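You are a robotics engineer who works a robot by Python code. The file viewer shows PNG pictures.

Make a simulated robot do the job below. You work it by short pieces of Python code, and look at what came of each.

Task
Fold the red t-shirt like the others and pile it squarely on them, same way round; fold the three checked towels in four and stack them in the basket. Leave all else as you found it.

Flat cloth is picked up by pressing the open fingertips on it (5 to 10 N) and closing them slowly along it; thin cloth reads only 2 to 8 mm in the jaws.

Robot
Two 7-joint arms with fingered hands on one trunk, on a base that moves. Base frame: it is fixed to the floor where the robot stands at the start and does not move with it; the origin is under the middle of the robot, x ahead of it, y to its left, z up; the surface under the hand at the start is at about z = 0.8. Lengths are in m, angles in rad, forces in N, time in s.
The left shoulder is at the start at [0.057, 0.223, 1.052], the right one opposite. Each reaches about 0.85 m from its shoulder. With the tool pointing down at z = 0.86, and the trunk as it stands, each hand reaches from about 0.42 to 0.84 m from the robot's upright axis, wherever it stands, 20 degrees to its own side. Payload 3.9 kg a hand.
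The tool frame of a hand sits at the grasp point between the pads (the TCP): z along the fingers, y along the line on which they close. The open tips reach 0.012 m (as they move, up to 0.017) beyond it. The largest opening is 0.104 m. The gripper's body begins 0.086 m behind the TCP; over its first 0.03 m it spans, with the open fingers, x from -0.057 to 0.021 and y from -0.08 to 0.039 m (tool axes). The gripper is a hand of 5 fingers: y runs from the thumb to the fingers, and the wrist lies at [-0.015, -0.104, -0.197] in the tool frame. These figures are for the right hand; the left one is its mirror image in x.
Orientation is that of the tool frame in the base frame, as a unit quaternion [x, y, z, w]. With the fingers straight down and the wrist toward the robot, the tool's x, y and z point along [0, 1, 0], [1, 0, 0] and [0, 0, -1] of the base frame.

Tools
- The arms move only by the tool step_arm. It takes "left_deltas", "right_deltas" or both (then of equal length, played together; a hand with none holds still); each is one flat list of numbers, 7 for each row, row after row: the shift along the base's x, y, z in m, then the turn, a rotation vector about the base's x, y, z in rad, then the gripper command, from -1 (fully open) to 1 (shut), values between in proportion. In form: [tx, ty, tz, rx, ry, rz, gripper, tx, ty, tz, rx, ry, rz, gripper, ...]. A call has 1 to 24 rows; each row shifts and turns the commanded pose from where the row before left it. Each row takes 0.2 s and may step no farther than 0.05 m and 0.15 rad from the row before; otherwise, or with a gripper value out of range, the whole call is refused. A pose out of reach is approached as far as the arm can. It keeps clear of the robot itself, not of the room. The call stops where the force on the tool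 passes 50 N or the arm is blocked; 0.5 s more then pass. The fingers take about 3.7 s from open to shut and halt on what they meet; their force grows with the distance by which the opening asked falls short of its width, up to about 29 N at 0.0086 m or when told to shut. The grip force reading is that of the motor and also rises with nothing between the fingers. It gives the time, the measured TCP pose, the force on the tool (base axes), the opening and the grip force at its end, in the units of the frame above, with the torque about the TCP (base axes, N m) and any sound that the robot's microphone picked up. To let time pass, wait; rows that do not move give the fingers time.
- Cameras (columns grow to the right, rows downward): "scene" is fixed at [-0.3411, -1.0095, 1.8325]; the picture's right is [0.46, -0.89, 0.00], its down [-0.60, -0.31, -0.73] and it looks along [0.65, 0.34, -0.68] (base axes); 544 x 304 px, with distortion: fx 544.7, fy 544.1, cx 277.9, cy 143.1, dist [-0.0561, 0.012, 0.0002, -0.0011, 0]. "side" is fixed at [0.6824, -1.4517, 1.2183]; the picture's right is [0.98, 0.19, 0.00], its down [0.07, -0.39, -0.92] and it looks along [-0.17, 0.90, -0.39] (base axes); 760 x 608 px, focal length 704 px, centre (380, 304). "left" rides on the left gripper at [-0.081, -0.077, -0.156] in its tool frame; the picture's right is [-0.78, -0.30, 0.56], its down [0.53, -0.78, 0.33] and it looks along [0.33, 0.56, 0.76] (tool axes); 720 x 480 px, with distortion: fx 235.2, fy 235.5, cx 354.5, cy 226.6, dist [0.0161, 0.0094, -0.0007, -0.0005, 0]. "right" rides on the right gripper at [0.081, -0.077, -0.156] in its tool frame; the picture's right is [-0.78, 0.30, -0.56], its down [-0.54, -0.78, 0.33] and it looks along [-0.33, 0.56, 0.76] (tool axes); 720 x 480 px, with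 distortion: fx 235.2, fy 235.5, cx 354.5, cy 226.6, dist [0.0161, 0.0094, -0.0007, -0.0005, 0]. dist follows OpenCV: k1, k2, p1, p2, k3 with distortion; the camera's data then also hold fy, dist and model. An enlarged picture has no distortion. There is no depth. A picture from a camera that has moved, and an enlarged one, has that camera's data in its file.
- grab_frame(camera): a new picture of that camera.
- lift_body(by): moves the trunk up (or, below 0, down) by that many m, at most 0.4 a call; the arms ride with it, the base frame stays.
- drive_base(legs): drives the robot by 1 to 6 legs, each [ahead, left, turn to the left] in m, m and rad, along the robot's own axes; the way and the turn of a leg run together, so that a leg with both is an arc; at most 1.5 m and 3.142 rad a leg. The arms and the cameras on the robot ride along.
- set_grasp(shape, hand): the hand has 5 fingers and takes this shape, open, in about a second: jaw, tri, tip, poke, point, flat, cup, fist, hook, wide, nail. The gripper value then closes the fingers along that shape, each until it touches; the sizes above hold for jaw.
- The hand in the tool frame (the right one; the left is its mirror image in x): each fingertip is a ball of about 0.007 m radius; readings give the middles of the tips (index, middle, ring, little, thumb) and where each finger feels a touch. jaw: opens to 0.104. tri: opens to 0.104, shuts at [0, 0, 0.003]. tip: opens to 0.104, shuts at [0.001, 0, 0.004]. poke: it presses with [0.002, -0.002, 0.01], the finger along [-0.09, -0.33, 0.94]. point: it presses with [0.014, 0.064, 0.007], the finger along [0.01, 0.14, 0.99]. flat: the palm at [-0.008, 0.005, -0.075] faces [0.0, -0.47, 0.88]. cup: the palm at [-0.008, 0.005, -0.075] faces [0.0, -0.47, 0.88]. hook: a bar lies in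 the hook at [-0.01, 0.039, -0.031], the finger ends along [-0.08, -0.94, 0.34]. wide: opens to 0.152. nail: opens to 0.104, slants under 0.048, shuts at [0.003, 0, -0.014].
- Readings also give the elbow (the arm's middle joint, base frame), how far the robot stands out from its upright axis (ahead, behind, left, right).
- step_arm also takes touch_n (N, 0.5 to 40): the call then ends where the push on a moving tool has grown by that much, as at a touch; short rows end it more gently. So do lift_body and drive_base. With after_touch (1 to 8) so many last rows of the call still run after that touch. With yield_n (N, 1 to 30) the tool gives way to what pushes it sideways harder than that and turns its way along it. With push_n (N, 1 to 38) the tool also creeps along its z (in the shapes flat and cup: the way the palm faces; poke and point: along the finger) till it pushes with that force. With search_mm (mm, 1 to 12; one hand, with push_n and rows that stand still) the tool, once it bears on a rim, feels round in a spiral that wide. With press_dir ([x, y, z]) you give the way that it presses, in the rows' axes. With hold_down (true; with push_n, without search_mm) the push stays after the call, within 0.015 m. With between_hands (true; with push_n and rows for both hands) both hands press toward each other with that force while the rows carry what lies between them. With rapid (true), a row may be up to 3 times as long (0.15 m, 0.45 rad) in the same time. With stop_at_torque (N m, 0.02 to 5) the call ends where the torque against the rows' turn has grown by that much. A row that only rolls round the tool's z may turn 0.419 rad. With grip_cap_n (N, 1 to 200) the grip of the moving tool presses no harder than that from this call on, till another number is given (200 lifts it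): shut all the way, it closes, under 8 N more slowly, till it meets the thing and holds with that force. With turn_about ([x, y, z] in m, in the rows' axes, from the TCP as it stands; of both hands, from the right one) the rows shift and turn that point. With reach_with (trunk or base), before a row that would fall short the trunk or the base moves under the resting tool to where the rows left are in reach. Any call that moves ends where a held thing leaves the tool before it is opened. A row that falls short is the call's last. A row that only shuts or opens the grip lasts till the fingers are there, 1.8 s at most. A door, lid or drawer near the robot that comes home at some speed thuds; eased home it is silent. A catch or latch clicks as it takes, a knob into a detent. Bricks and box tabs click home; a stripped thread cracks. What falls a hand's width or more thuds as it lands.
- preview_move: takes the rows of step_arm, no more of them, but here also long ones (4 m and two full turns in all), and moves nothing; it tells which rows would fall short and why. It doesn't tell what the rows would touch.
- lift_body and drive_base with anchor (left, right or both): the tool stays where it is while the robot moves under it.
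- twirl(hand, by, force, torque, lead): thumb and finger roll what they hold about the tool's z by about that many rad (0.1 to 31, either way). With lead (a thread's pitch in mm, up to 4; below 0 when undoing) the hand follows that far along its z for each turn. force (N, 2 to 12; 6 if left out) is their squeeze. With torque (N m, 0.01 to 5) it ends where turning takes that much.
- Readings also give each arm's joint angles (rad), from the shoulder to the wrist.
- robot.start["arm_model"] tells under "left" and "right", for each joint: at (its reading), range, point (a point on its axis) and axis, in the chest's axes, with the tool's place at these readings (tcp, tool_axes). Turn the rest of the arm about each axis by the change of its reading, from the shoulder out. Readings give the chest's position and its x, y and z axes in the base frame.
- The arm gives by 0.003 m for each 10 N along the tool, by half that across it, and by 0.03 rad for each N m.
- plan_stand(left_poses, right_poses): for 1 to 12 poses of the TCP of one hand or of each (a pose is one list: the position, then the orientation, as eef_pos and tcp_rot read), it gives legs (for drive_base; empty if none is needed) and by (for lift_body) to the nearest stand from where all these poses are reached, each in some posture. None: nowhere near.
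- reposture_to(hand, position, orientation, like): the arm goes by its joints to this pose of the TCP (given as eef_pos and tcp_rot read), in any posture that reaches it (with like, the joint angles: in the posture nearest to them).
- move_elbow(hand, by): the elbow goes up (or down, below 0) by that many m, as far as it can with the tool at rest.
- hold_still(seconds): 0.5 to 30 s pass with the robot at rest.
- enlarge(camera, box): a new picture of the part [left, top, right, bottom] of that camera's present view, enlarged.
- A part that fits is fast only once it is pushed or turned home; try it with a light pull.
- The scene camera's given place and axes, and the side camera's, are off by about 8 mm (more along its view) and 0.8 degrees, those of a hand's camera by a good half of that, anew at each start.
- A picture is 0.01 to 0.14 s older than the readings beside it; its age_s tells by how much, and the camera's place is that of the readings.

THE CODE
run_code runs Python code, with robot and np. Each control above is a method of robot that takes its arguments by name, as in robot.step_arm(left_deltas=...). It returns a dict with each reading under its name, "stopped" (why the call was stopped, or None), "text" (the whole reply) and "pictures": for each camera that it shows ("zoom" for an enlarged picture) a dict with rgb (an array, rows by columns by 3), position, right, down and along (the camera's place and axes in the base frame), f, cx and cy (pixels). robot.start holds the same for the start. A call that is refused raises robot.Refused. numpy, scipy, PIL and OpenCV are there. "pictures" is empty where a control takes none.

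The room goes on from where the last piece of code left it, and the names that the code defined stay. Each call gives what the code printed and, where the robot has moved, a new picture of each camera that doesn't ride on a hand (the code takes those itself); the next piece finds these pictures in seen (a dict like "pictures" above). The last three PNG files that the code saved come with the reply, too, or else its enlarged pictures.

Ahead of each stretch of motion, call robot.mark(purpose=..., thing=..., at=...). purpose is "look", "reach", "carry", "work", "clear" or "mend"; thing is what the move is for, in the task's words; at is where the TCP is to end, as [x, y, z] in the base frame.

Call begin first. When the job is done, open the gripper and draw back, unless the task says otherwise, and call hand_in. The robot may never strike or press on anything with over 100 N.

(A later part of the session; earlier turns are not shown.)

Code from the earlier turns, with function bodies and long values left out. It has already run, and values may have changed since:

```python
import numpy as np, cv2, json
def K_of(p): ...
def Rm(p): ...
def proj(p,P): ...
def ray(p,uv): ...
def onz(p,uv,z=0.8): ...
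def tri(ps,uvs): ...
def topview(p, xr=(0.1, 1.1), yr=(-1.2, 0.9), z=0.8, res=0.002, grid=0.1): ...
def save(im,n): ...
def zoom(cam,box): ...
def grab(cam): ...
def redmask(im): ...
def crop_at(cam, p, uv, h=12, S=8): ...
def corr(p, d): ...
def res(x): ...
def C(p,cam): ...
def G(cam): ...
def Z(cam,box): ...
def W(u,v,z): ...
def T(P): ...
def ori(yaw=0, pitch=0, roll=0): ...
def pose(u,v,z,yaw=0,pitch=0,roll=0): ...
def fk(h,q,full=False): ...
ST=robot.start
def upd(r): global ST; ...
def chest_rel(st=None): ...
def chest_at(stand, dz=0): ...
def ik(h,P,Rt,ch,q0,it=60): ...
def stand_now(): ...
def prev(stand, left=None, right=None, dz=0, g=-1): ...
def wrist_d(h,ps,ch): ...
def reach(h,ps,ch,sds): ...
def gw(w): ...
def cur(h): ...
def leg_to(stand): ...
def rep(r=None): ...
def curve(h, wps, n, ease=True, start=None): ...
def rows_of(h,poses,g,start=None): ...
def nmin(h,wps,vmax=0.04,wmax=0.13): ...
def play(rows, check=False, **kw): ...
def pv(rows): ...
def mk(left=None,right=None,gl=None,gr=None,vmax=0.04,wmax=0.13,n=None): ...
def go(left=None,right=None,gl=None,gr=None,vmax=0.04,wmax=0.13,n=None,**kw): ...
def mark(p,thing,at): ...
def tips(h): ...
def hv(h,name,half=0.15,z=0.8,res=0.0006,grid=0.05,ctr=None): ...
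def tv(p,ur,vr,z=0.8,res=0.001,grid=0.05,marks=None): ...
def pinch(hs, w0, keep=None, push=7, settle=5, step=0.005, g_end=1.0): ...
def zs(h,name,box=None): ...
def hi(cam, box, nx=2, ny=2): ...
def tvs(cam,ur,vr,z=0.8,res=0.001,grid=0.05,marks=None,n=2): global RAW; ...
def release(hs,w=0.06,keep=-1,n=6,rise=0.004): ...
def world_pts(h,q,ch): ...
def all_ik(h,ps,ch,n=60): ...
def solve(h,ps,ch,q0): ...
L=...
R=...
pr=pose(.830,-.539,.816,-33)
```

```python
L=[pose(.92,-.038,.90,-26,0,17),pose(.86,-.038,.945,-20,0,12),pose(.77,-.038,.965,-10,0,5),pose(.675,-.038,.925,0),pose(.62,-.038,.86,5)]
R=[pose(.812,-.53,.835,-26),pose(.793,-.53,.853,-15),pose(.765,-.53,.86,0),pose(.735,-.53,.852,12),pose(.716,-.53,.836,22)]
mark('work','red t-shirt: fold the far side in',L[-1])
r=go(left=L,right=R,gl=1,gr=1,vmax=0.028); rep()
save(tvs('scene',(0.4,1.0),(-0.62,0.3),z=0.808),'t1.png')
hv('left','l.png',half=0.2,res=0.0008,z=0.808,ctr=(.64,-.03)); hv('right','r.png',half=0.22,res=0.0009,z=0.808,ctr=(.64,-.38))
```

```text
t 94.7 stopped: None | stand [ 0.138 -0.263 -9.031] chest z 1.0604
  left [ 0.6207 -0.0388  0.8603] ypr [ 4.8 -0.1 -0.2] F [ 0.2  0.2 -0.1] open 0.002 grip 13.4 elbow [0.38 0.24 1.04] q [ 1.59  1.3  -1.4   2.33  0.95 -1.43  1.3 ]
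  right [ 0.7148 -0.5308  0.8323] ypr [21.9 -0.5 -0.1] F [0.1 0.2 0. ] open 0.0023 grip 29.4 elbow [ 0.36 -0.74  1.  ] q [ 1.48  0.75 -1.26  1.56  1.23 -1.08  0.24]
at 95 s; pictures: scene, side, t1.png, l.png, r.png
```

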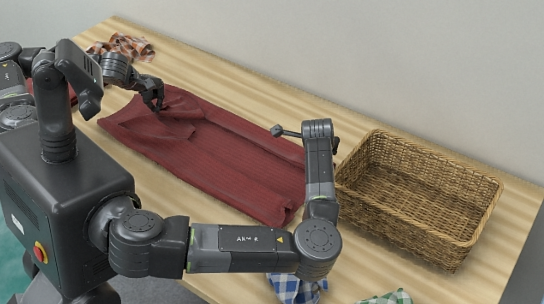

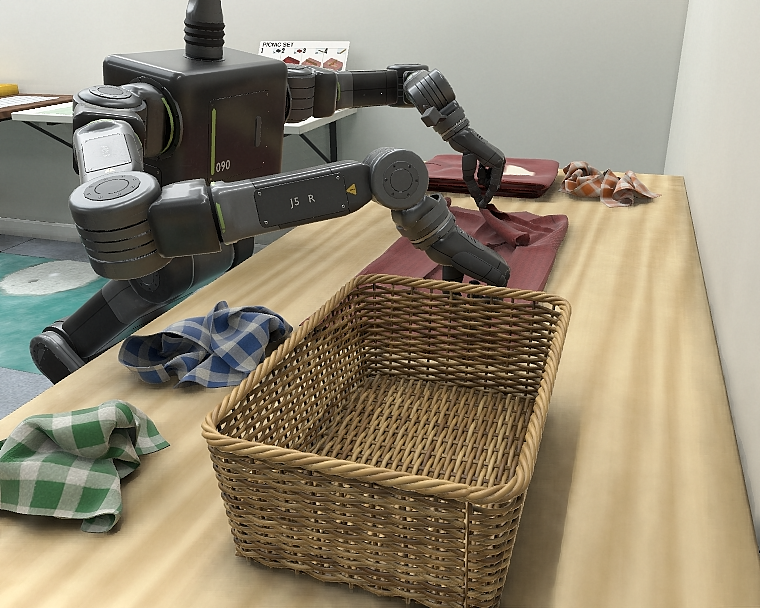

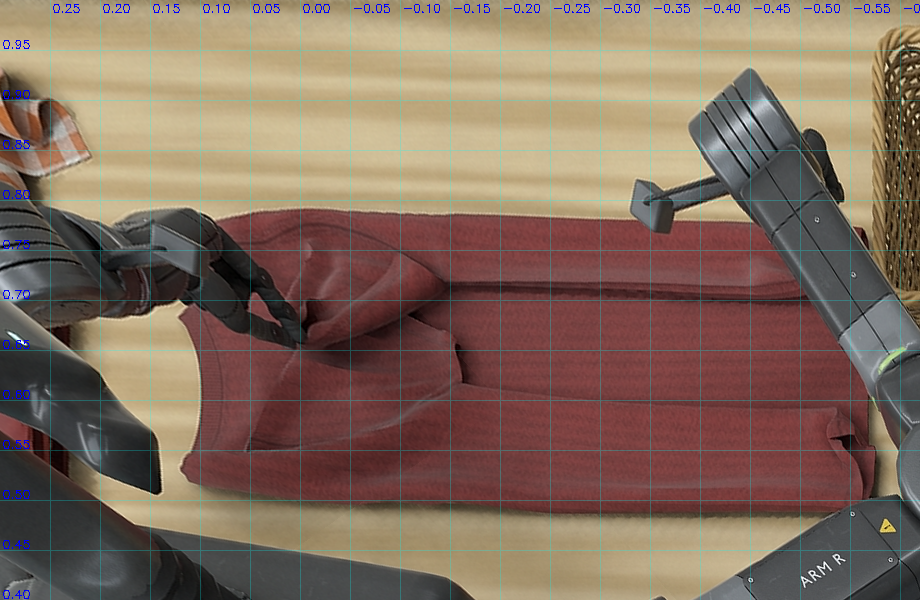

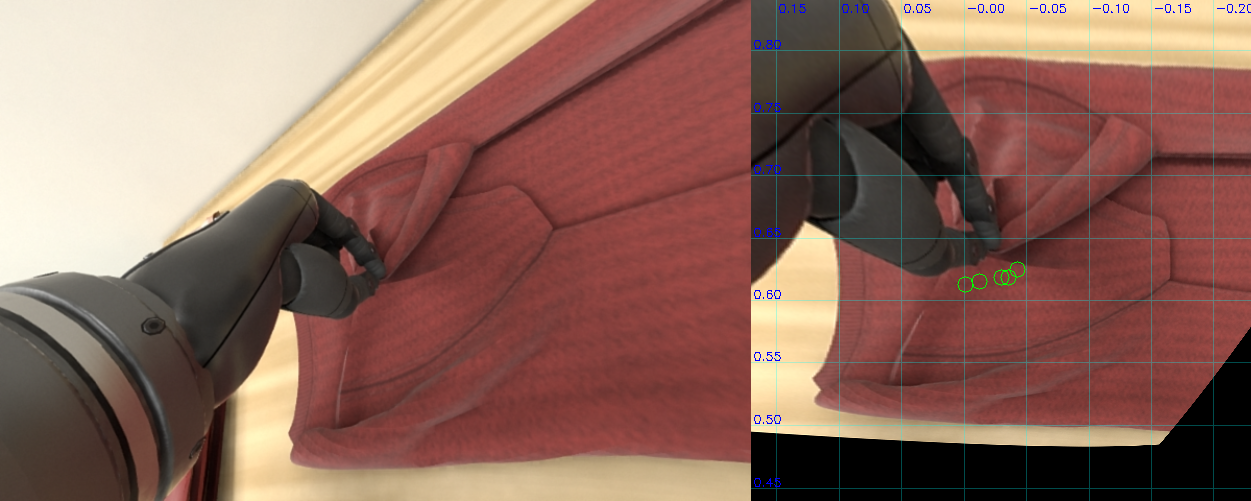

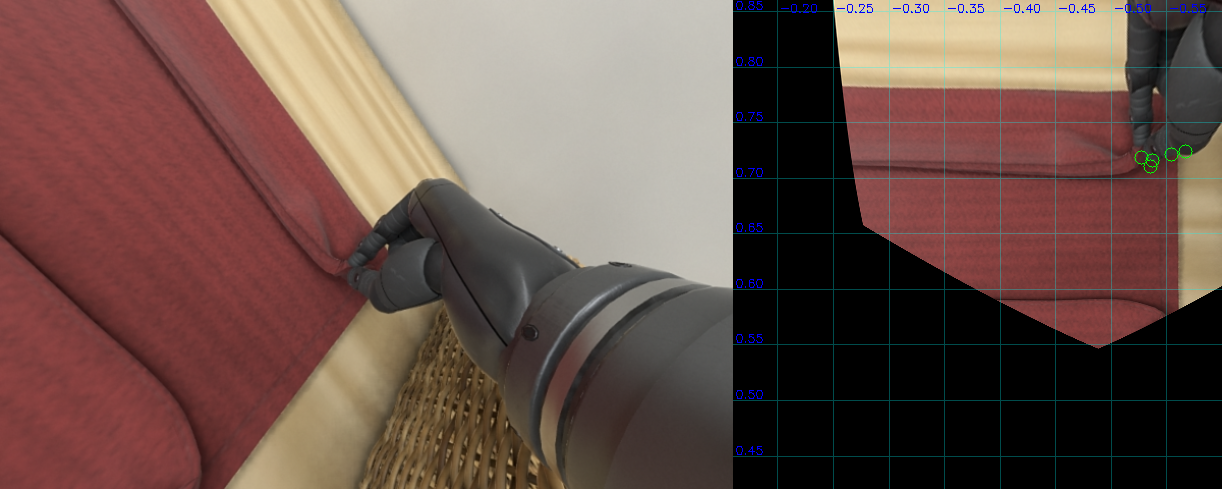

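```python
L=[pose(.59,-.036,.858,-3,-5),pose(.566,-.034,.843,-10,-8)]
R=[pose(.69,-.531,.834,22),pose(.674,-.532,.826,22)]
mark('work','red t-shirt: fold the far side in',L[-1])
r=go(left=L,right=R,gl=1,gr=1,vmax=0.012); rep()
save(tvs('scene',(0.4,1.0),(-0.62,0.3),z=0.808),'t1.png')
hv('left','l.png',half=0.2,res=0.0008,z=0.808,ctr=(.64,-.03)); hv('right','r.png',half=0.22,res=0.0009,z=0.808,ctr=(.64,-.38))
```

```text
t 96.8 stopped: None | stand [ 0.138 -0.263 -9.031] chest z 1.0604
  left [ 0.566  -0.0335  0.8427] ypr [-9.7 -8.1  0.5] F [ 0.6 -0.   0.5] open 0.002 grip 13.0 elbow [0.35 0.26 1.05] q [ 1.56  1.42 -1.39  2.4   1.13 -1.32  1.01]
  right [ 0.6734 -0.5312  0.8259] ypr [21.9  0.2 -0. ] F [0.3 0.2 0.1] open 0.0023 grip 29.7 elbow [ 0.33 -0.76  0.99] q [ 1.43  0.86 -1.25  1.74  1.19 -1.07  0.34]
at 97 s; pictures: scene, side, t1.png, l.png, r.png
```

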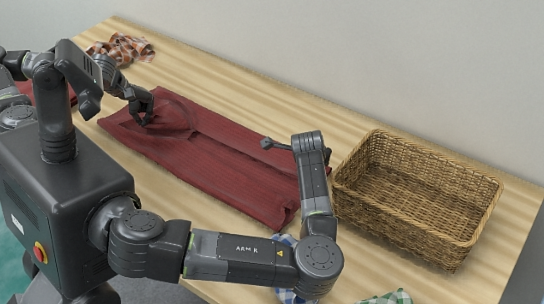

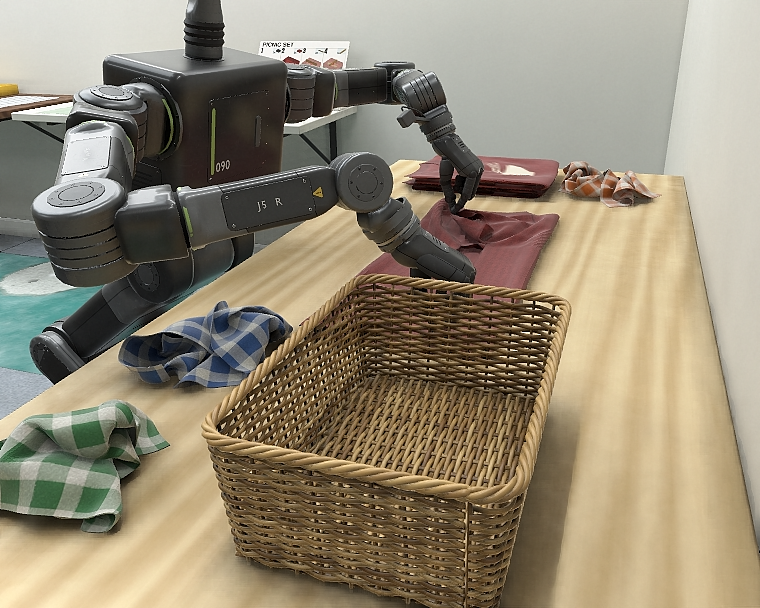

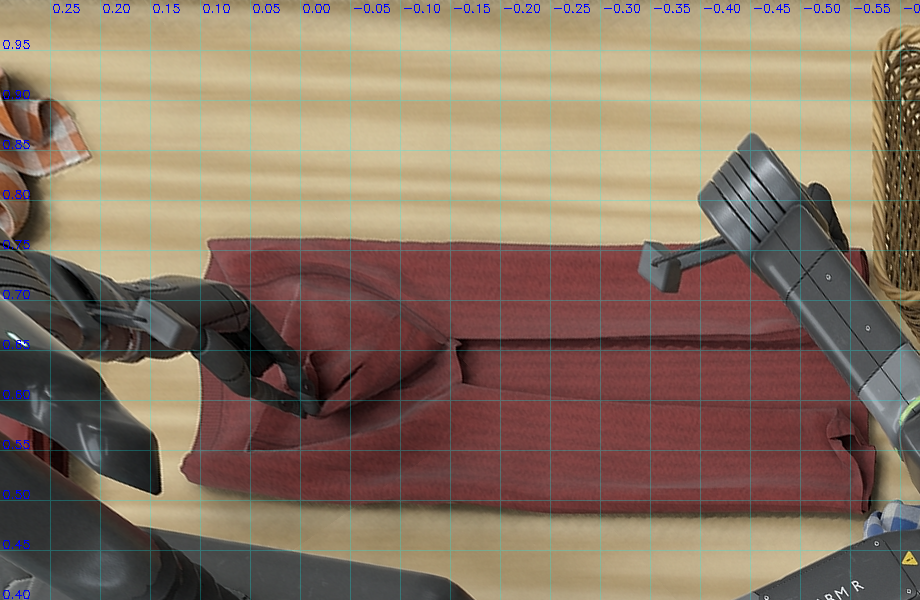

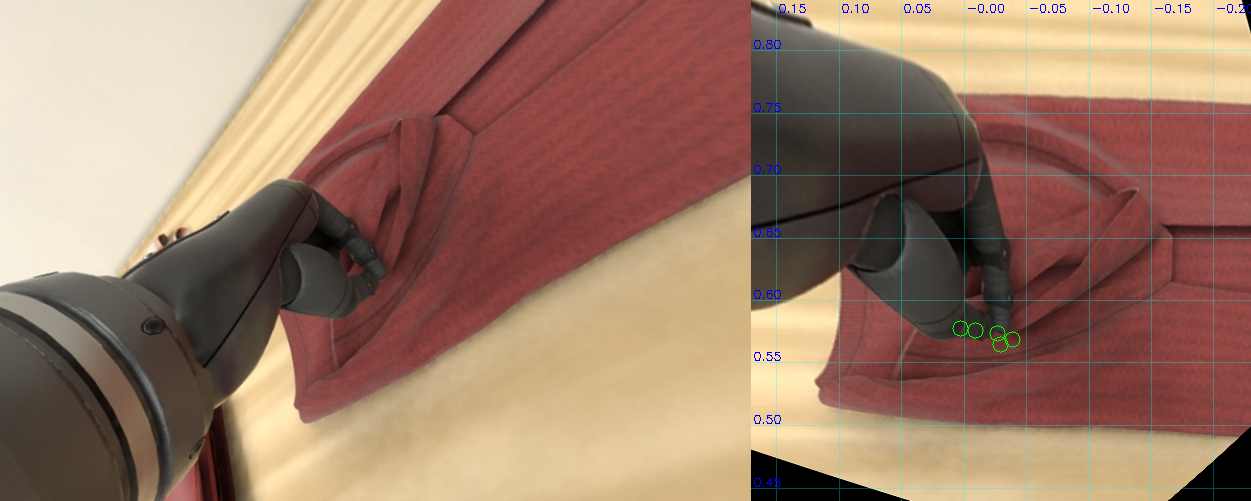

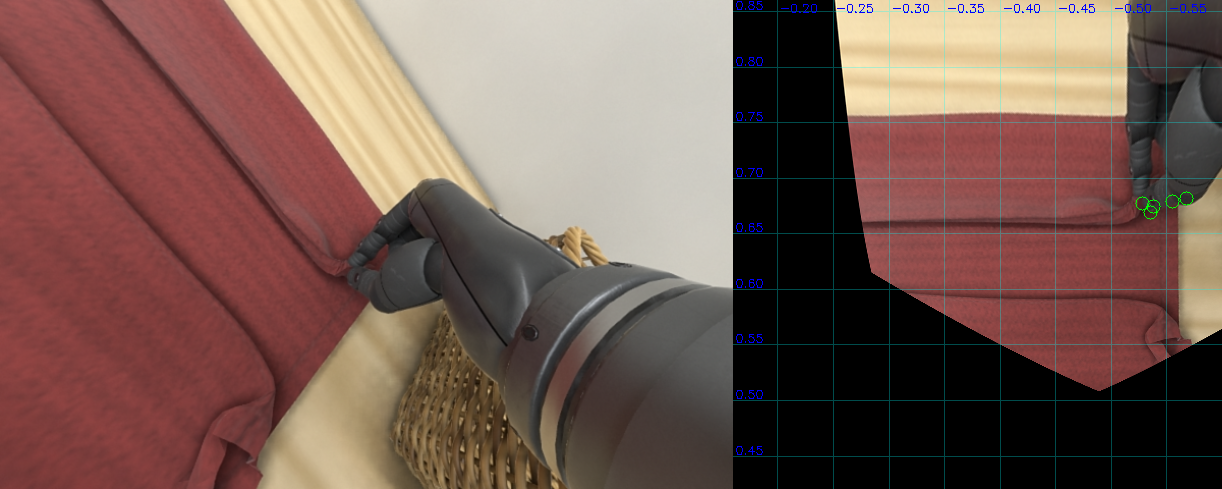

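```python
mark('clear','red t-shirt',pose(.55,-.03,.85,-10))
release(['left','right'],0.055,keep={'left':0.5,'right':1})
zs('left','l.png',[260,170,500,400]); zs('right','r.png',[230,170,470,400])
```

```text
t 100.1 stopped: None | stand [ 0.138 -0.263 -9.031] chest z 1.0604
  left [ 0.5542 -0.0319  0.8472] ypr [-9.6 -7.9  0.4] F [ 0.6 -0.1  0.3] open 0.0545 grip 0.1 elbow [0.34 0.26 1.05] q [ 1.57  1.45 -1.38  2.44  1.15 -1.33  1.02]
  right [ 0.6517 -0.5404  0.8299] ypr [21.7 -0.   0. ] F [-0.1  0.1  0. ] open 0.0541 grip 0.0 elbow [ 0.31 -0.77  0.99] q [ 1.42  0.93 -1.24  1.83  1.2  -1.08  0.35]
at 100 s; pictures: scene, side, l.png, r.png
```

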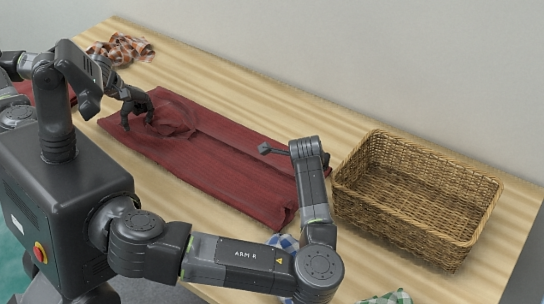

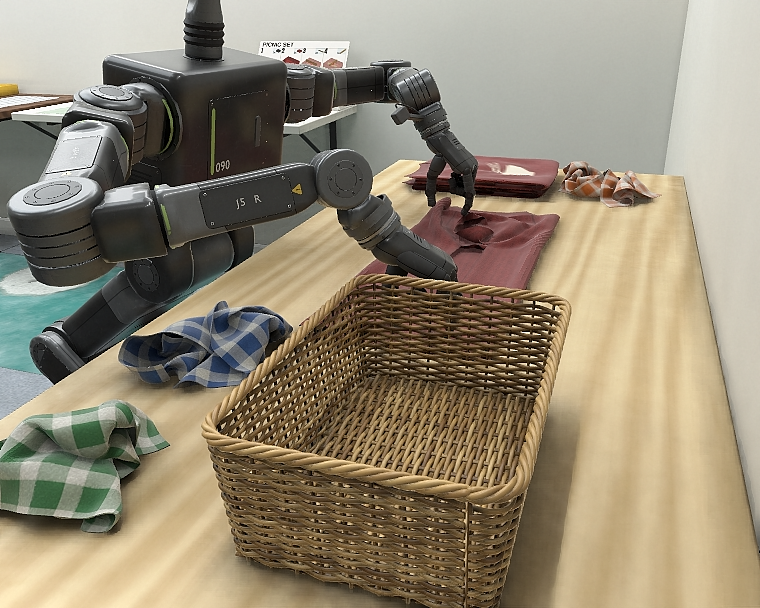

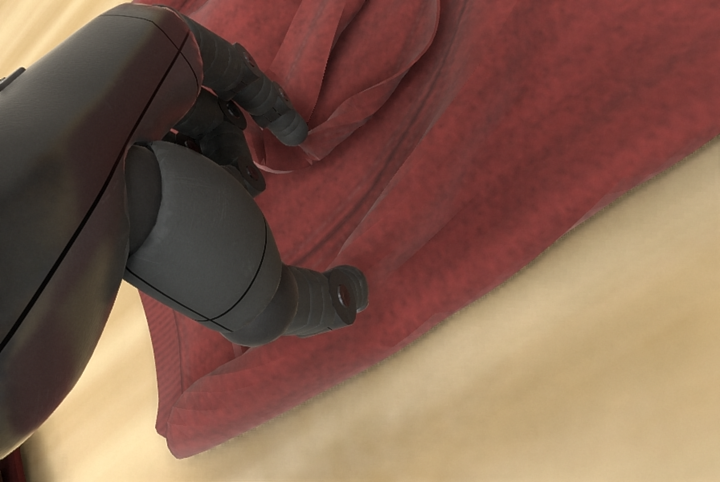

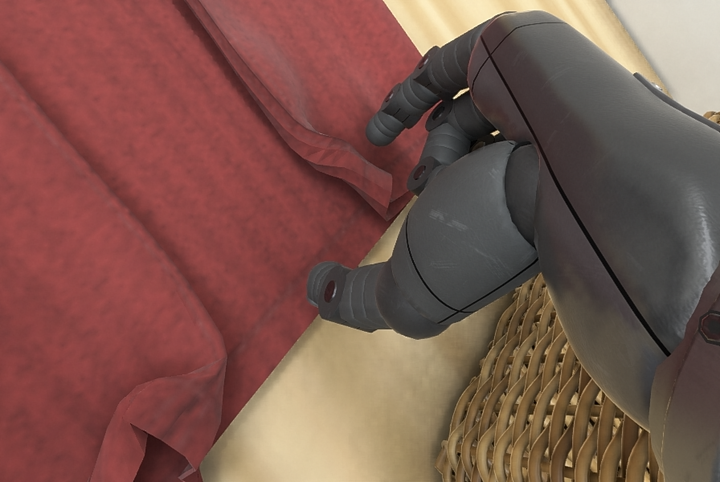

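```python
def seq(Ls,Rs,stand=None,dz=0):
    o=prev(stand or stand_now(),left=Ls,right=Rs,dz=dz)
    return [(k[:5],v[:150]) for k,v in o.items() if 'short' in k]
for yr0,prr in [(25,0),(25,-10),(40,0)]:
    Ls=[pose(.58,-.05,.92,-20,-5),pose(.70,-.35,.93,-45),pose(.737,-.543,.86,-45),pose(.737,-.543,.812,-45),pose(.73,-.5,.92,-52),pose(.73,-.4,.99,-60),pose(.73,-.23,1.02,-70),pose(.73,-.06,.97,-80),pose(.73,.06,.84,-90)]
    Rs=[pose(.63,-.54,.90,22),pose(.52,-.54,.90,yr0,prr),pose(.5,-.538,.86,yr0,prr),pose(.5,-.538,.812,yr0,prr),pose(.51,-.5,.92,45,prr),pose(.51,-.4,.99,55,prr),pose(.51,-.23,1.02,65),pose(.51,-.06,.97,75),pose(.51,.06,.84,80)]
    print(yr0,prr,seq(Ls,Rs))
```

```text
25 0 [('right', 'row 9 (row 9: joint 2 at its end (1 is at the shoulder); short by 0.066 m and 0.035 rad; no clear posture reaches the last pose from here; it does wit')]
25 -10 [('right', 'row 9 (row 9: joint 2 at its end (1 is at the shoulder); short by 0.062 m and 0.035 rad; no clear posture reaches the last pose from here; it does wit')]
40 0 [('right', 'row 9 (row 9: joint 2 at its end (1 is at the shoulder); short by 0.065 m and 0.035 rad; no clear posture reaches the last pose from here; it does wit')]
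at 100 s; pictures: scene, side
```

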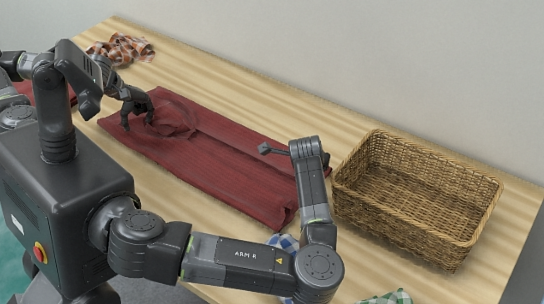

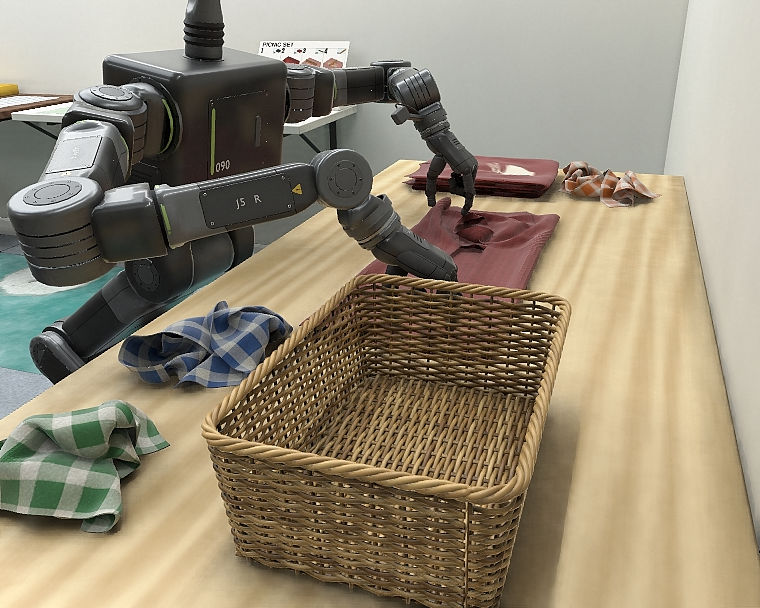

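```python
for stand in [(0.138,-0.263,-3),(0.138,-0.263,0),(0.138,-0.24,-3),(0.138,-0.21,-7),(0.138,-0.3,5),(0.13,-0.28,3),(0.138,-0.19,-10)]:
  for yl0 in (-45,-30):
    Ls=[pose(.58,-.05,.92,-20,-5),pose(.70,-.35,.93,-45),pose(.737,-.543,.86,yl0),pose(.737,-.543,.812,yl0),pose(.73,-.5,.92,-52),pose(.73,-.4,.99,-60),pose(.73,-.23,1.02,-70),pose(.73,-.06,.97,-80),pose(.73,.06,.84,-85)]
    Rs=[pose(.63,-.54,.90,22),pose(.52,-.54,.90,25),pose(.5,-.538,.86,25),pose(.5,-.538,.812,25),pose(.51,-.5,.92,45),pose(.51,-.4,.99,55),pose(.51,-.23,1.02,65),pose(.51,-.06,.97,80),pose(.51,.06,.84,90)]
    print(stand,yl0,[(a,b[:95]) for a,b in seq(Ls,Rs,stand)])
```

```text
(0.138, -0.263, -3) -45 [('left ', 'row 3, 4 (row 3: joint 2 at its end (1 is at the shoulder); short by 0.01 m and 0.0 rad; anothe'), ('right', 'row 9 (row 9: joint 2 at its end (1 is at the shoulder); short by 0.014 m and 0.017 rad; no cle')]
(0.138, -0.263, -3) -30 [('left ', 'row 3, 4 (row 3: joint 2 at its end (1 is at the shoulder); short by 0.015 m and 0.017 rad; ano'), ('right', 'row 9 (row 9: joint 2 at its end (1 is at the shoulder); short by 0.014 m and 0.017 rad; no cle')]
(0.138, -0.263, 0) -45 [('left ', 'row 3, 4, 5 (row 3: joint 2 at its end (1 is at the shoulder); short by 0.03 m and 0.0 rad; ano')]
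(0.138, -0.263, 0) -30 [('left ', 'row 3, 4, 5 (row 3: joint 2 at its end (1 is at the shoulder); short by 0.034 m and 0.035 rad; ')]
(0.138, -0.24, -3) -45 [('left ', 'row 3, 4, 5 (row 3: joint 2 at its end (1 is at the shoulder); short by 0.032 m and 0.0 rad; an')]
(0.138, -0.24, -3) -30 [('left ', 'row 3, 4, 5 (row 3: joint 2 at its end (1 is at the shoulder); short by 0.036 m and 0.052 rad; ')]
(0.138, -0.21, -7) -45 [('left ', 'row 3, 4, 5 (row 3: joint 2 at its end (1 is at the shoulder); short by 0.035 m and 0.0 rad; an')]
(0.138, -0.21, -7) -30 [('left ', 'row 3, 4, 5 (row 3: joint 2 at its end (1 is at the shoulder); short by 0.04 m and 0.052 rad; a')]
(0.138, -0.3, 5) -45 [('left ', 'row 3, 4, 5 (row 3: joint 2 at its end (1 is at the shoulder); short by 0.029 m and 0.0 rad; an'), ('right', 'row 3, 4, 5 (row 3: joint 4 at its end (1 is at the shoulder); short by 0.034 m and 0.0 rad; an')]
(0.138, -0.3, 5) -30 [('left ', 'row 3, 4, 5 (row 3: joint 2 at its end (1 is at the shoulder); short by 0.033 m and 0.035 rad; '), ('right', 'row 3, 4, 5 (row 3: joint 4 at its end (1 is at the shoulder); short by 0.034 m and 0.0 rad; an')]
(0.13, -0.28, 3) -45 [('left ', 'row 3, 4, 5 (row 3: joint 2 at its end (1 is at the shoulder); short by 0.04 m and 0.0 rad; ano')]
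(0.13, -0.28, 3) -30 [('left ', 'row 3, 4, 5 (row 3: joint 2 at its end (1 is at the shoulder); short by 0.043 m and 0.052 rad; ')]
(0.138, -0.19, -10) -45 [('left ', 'row 3, 4, 5 (row 3: joint 2 at its end (1 is at the shoulder); short by 0.035 m and 0.0 rad; an')]
(0.138, -0.19, -10) -30 [('left ', 'row 3, 4, 5 (row 3: joint 2 at its end (1 is at the shoulder); short by 0.04 m and 0.052 rad; a')]
at 100 s; pictures: scene, side
```

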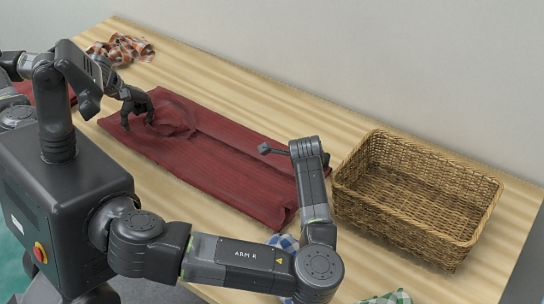

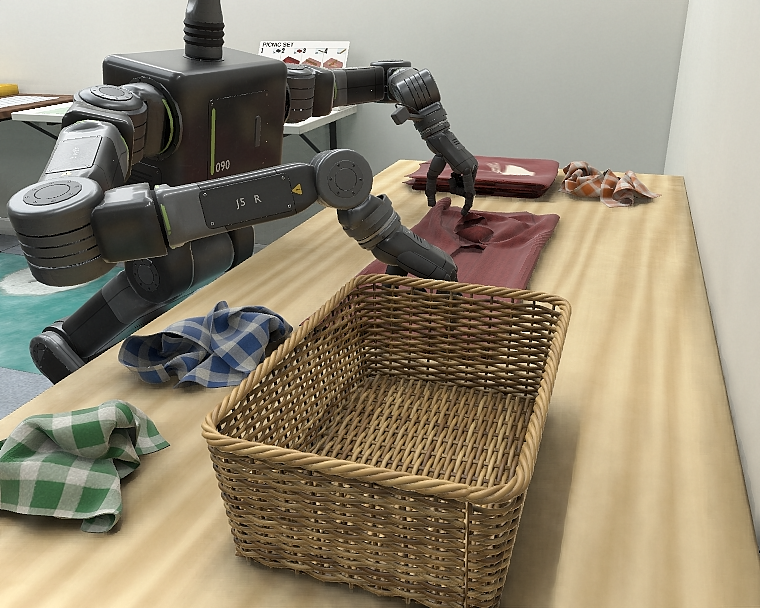

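```python
pl=pose(.735,-.54,.85,-45); pr=pose(.501,-.538,.85,25)
mark('reach','red t-shirt: hem corners',pl)
go(left=[pose(.56,-.05,.90,-15,-6),pose(.68,-.30,.93,-40),pose(.73,-.50,.89,-45),pl],right=[pose(.64,-.54,.875,22),pose(.53,-.54,.89,25),pr],gl=gw(.038),gr=gw(.038)); rep()
hv('left','l.png',half=0.1,res=0.0004,z=0.808); hv('right','r.png',half=0.1,res=0.0004,z=0.808)
save(tvs('scene',(0.4,0.9),(-0.62,0.3),z=0.808),'t1.png')
```

```text
t 105.7 stopped: None | stand [ 0.138 -0.263 -9.031] chest z 1.0591
  left [ 0.7358 -0.5398  0.8494] ypr [-44.9   0.1  -0.1] F [0.7 0.2 0.2] open 0.0396 grip 0.1 elbow [ 0.53 -0.19  1.04] q [ 1.7  -0.21 -1.5   0.77  1.24 -0.99  0.43]
  right [ 0.5019 -0.538   0.8502] ypr [25.2  0.2 -0.1] F [-0.2  0.2  0.1] open 0.0353 grip 0.1 elbow [ 0.2  -0.81  1.02] q [ 1.39  1.31 -1.2   2.37  1.23 -1.07  0.5 ]
at 106 s; pictures: scene, side, l.png, r.png, t1.png
```

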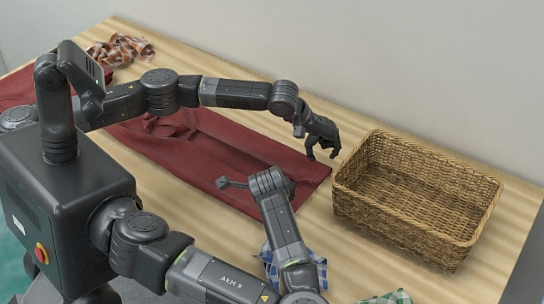

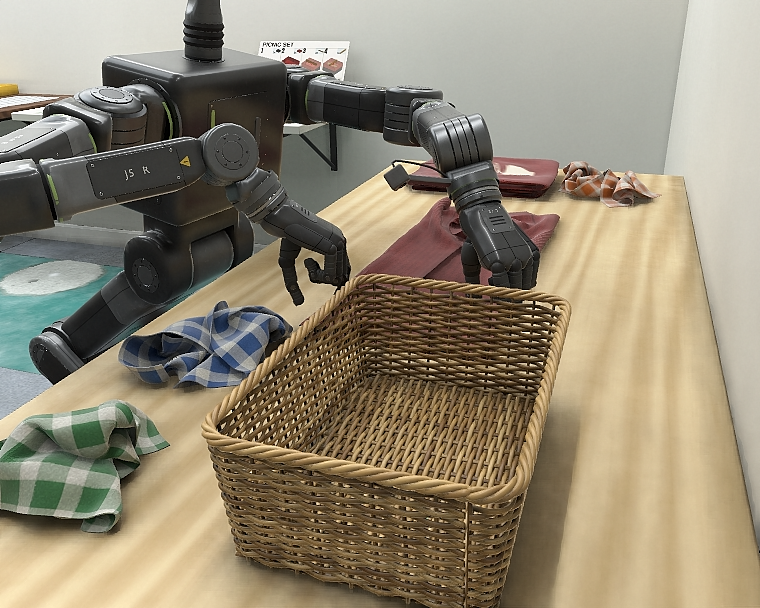

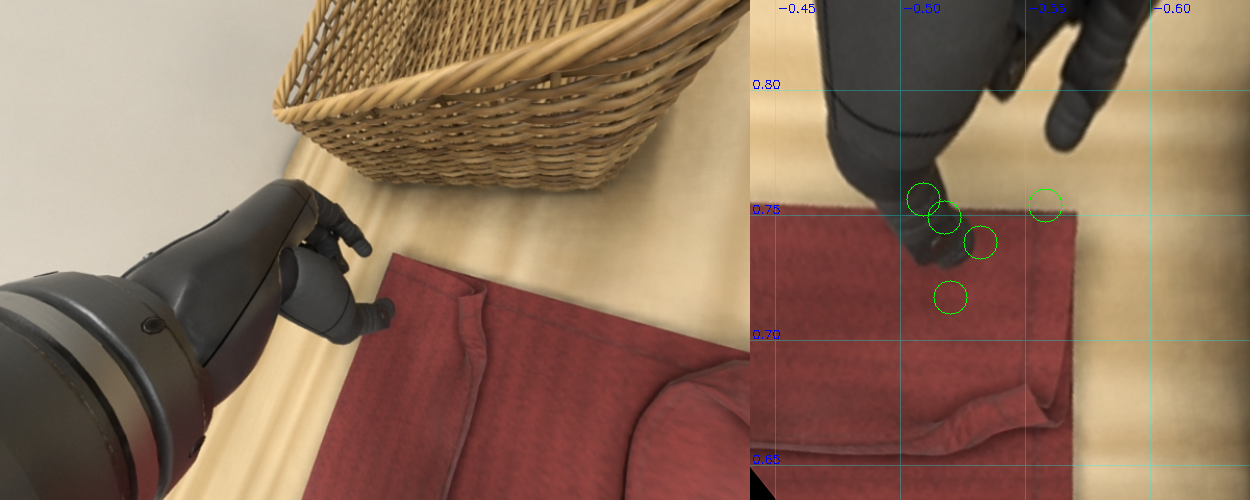

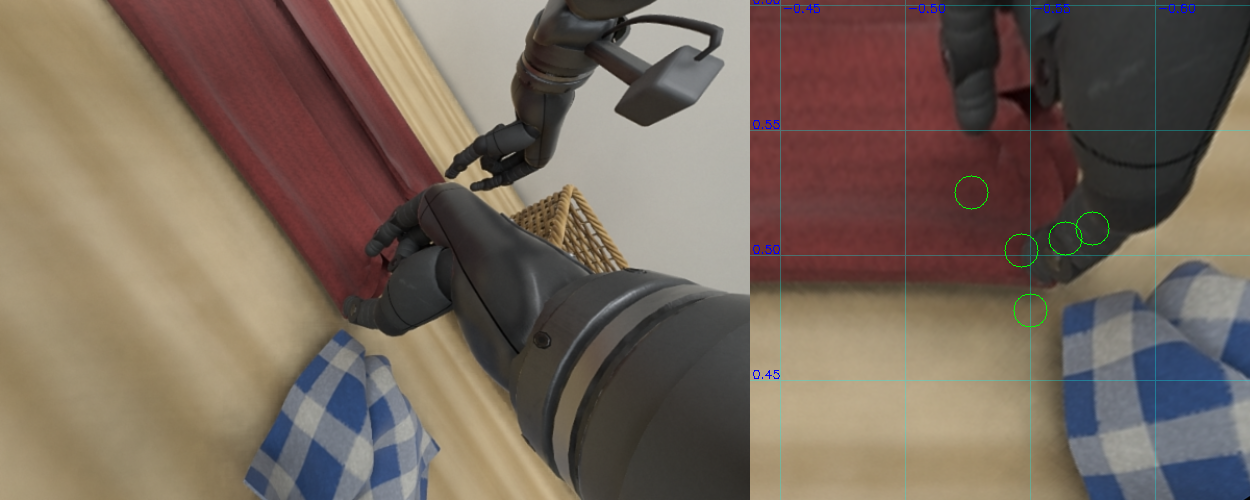

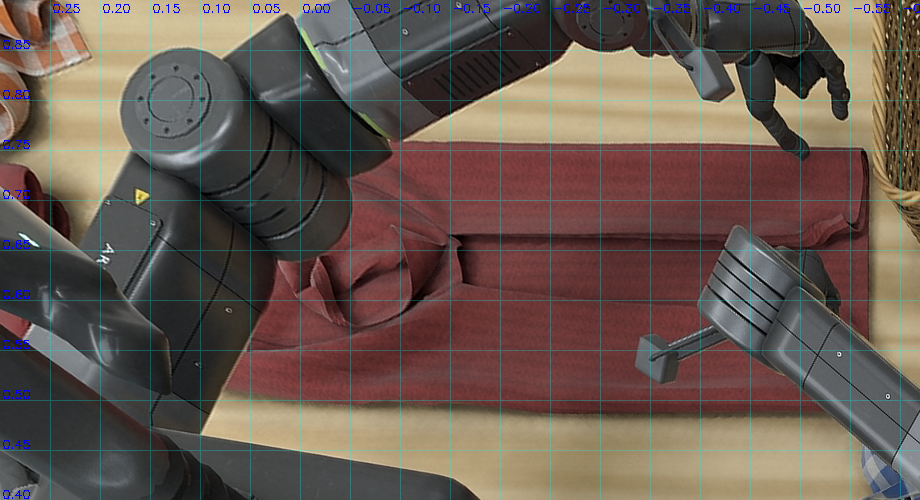

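```python
z3=Z('scene',[120,90,230,160]); save(cv2.resize(z3['rgb'],None,fx=1.5,fy=1.5,interpolation=cv2.INTER_CUBIC),'z3.png')
z2=Z('side',[400,180,570,290]); save(z2['rgb'],'z2.png')
```

```text
at 106 s; pictures: z3.png, z2.png
```

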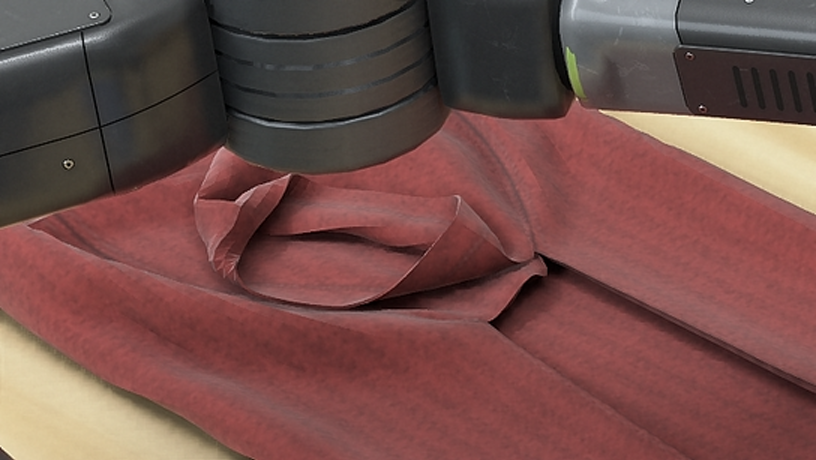

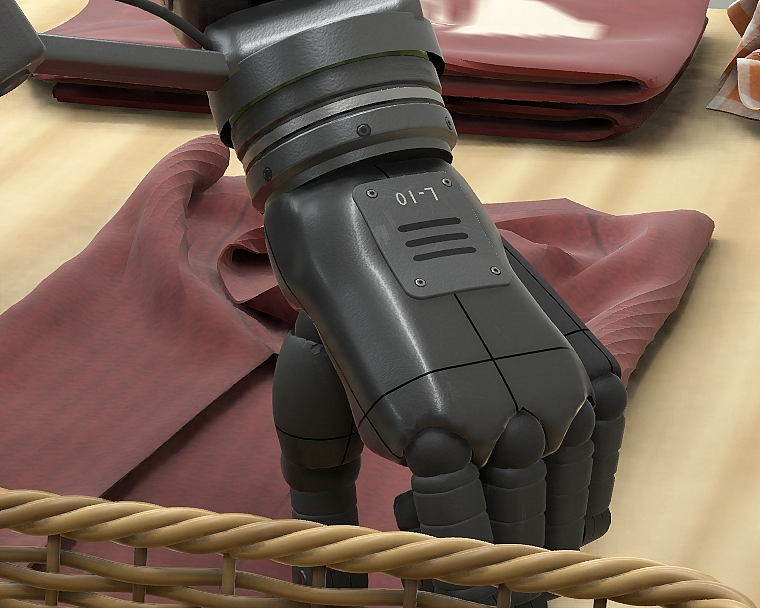

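```python
pl=pose(.737,-.543,.819,-45); pr=pose(.508,-.539,.819,25)
mark('reach','red t-shirt: hem corners',pl)
go(left=[pl],right=[pr],gl=gw(.032),gr=gw(.034),vmax=0.012)
r=pinch(['left','right'],{'left':.032,'right':.034},keep={'left':-0.7,'right':0.7},push=6,settle=4,step=0.004)
zs('left','l.png',[310,210,450,340]); zs('right','r.png',[280,210,420,340])
```

```text
t 108.2 stopped: None | stand [ 0.138 -0.263 -9.031] chest z 1.0593
  left [ 0.7354 -0.5427  0.8151] ypr [-44.9   0.1  -0.1] F [0.7 0.3 5.4] open 0.031 grip 0.1 elbow [ 0.52 -0.19  1.02] q [ 1.63 -0.23 -1.51  0.73  1.2  -0.94  0.42]
  right [ 0.508  -0.539   0.8148] ypr [25.2  0.1 -0.1] F [-0.3 -0.   6.5] open 0.0323 grip 0.1 elbow [ 0.21 -0.81  1.01] q [ 1.3   1.29 -1.25  2.33  1.12 -1.    0.51]
t 110.9 stopped: None | stand [ 0.138 -0.263 -9.031] chest z 1.0592
  left [ 0.7287 -0.5368  0.8132] ypr [-45.1   0.3   0.4] F [ 0.9 -1.4  6.6] open 0.0083 grip 29.0 elbow [ 0.53 -0.18  1.02] q [ 1.63 -0.19 -1.53  0.82  1.17 -0.95  0.48]
  right [ 0.5171 -0.5354  0.8134] ypr [25.2 -0.2 -0.1] F [-1.9 -0.9  6.9] open 0.0092 grip 29.0 elbow [ 0.22 -0.81  1.01] q [ 1.3   1.25 -1.25  2.3   1.12 -1.02  0.51]
at 111 s; pictures: scene, side, l.png, r.png
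```

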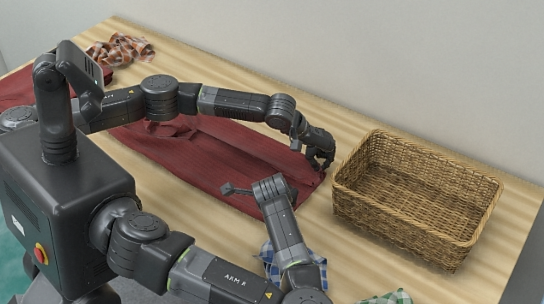

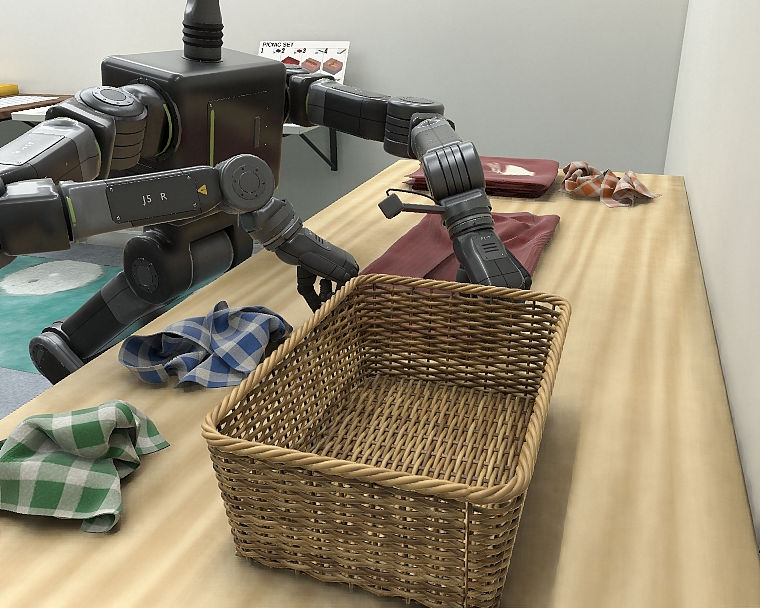

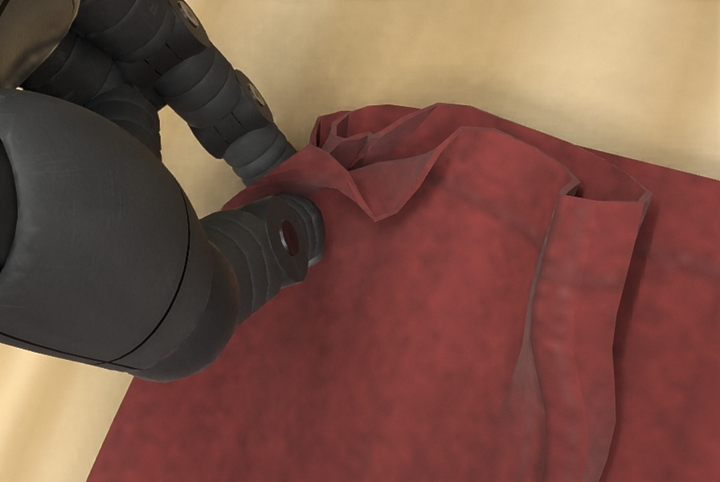

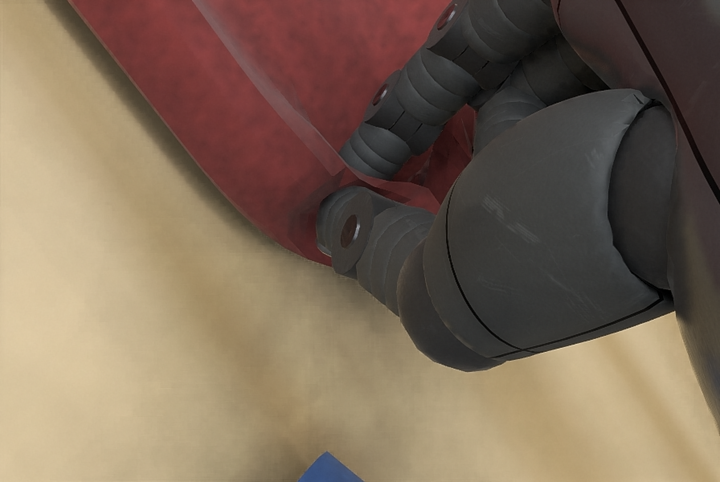

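```python
L=[pose(.730,-.525,.87,-48),pose(.732,-.46,.95,-56),pose(.733,-.32,1.015,-66)]
R=[pose(.516,-.524,.87,32),pose(.514,-.46,.95,45),pose(.513,-.32,1.015,58)]
mark('work','red t-shirt: fold the hem onto the shoulders',pose(.733,.06,.84))
r=go(left=L,right=R,gl=1,gr=1,vmax=0.03); rep()
save(G('left')['rgb'],'l.png'); save(G('right')['rgb'],'r.png')
```

```text
t 115.1 stopped: None | stand [ 0.138 -0.263 -9.031] chest z 1.0582
  left [ 0.7325 -0.319   1.0118] ypr [-66.   -0.1  -0.2] F [0.6 0.1 0.2] open 0.0076 grip 28.9 elbow [0.55 0.02 1.09] q [ 1.85  0.42 -1.24  1.3   1.63 -1.33 -0.09]
  right [ 0.5132 -0.3191  1.0125] ypr [57.9 -0.   0.4] F [ 0.1  0.1 -0.2] open 0.0079 grip 28.6 elbow [ 0.42 -0.69  1.08] q [ 1.82  0.54 -1.1   2.07  1.63 -1.39  0.41]
at 115 s; pictures: scene, side, l.png, r.png
```

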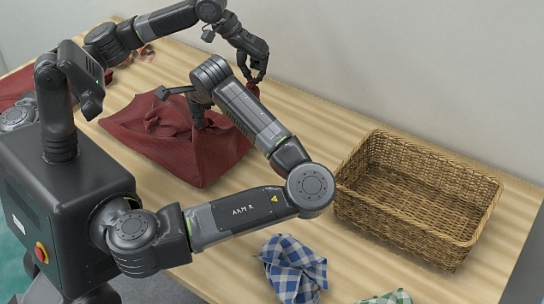

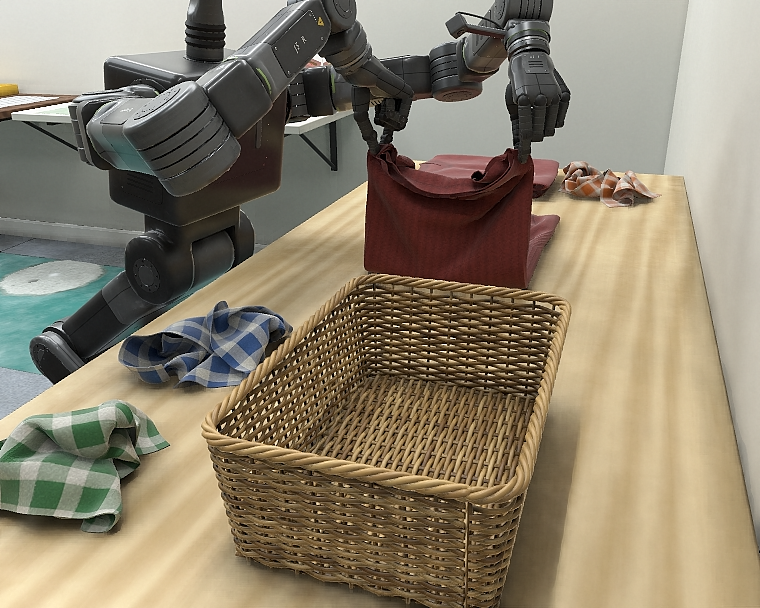

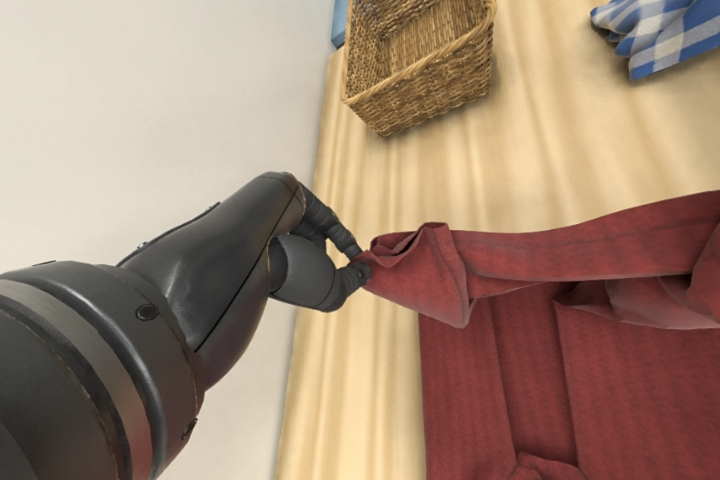

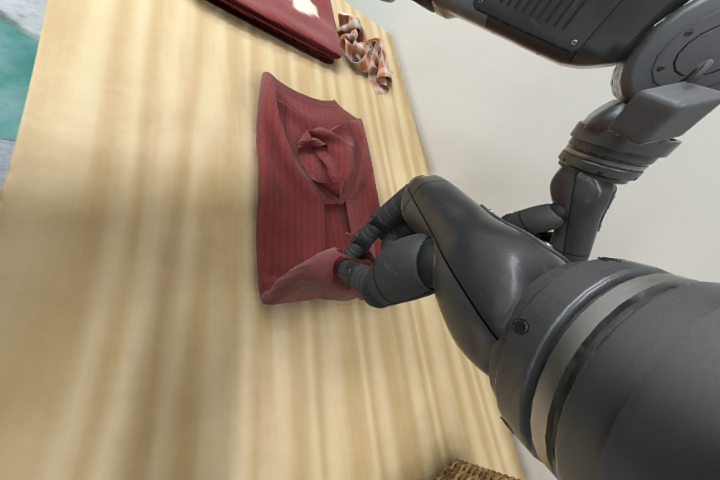

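```python
go(left=[pose(.748,-.29,1.02,-70)],right=[pose(.498,-.29,1.02,62)],gl=1,gr=1,vmax=0.015); rep()
s=stand_now()
upd(robot.drive_base(legs=[leg_to((s[0]-0.002,s[1]+0.14,s[2]))])); rep()
save(G('left')['rgb'],'l.png'); save(G('right')['rgb'],'r.png')
z2=Z('side',[340,110,580,290]); save(z2['rgb'],'z2.png')
```

```text
t 117.0 stopped: None | stand [ 0.138 -0.263 -9.031] chest z 1.0582
  left [ 0.7483 -0.2893  1.0205] ypr [-70.1  -0.3   0. ] F [ 0.2  0.  -0.2] open 0.0076 grip 29.1 elbow [0.55 0.02 1.09] q [ 1.85  0.44 -1.2   1.21  1.69 -1.38 -0.26]
  right [ 0.498  -0.29    1.0197] ypr [61.9  0.3 -0.1] F [ 0.5  0.2 -0.2] open 0.0079 grip 29.1 elbow [ 0.43 -0.67  1.1 ] q [ 1.85  0.46 -1.11  2.06  1.65 -1.37  0.43]
t 119.0 stopped: None | stand [ 0.132 -0.124 -9.604] chest z 1.0582
  left [ 0.7466 -0.1517  1.0205] ypr [-70.3  -0.   -0.3] F [0.1 0.1 0.1] open 0.0076 grip 28.4 elbow [0.55 0.16 1.09] q [ 1.85  0.44 -1.2   1.21  1.69 -1.38 -0.26]
  right [ 0.4964 -0.1521  1.0202] ypr [61.7 -0.  -0.3] F [ 0.3  0.  -0.4] open 0.0079 grip 29.0 elbow [ 0.43 -0.53  1.1 ] q [ 1.85  0.46 -1.11  2.06  1.65 -1.38  0.42]
at 119 s; pictures: scene, side, l.png, r.png, z2.png
```

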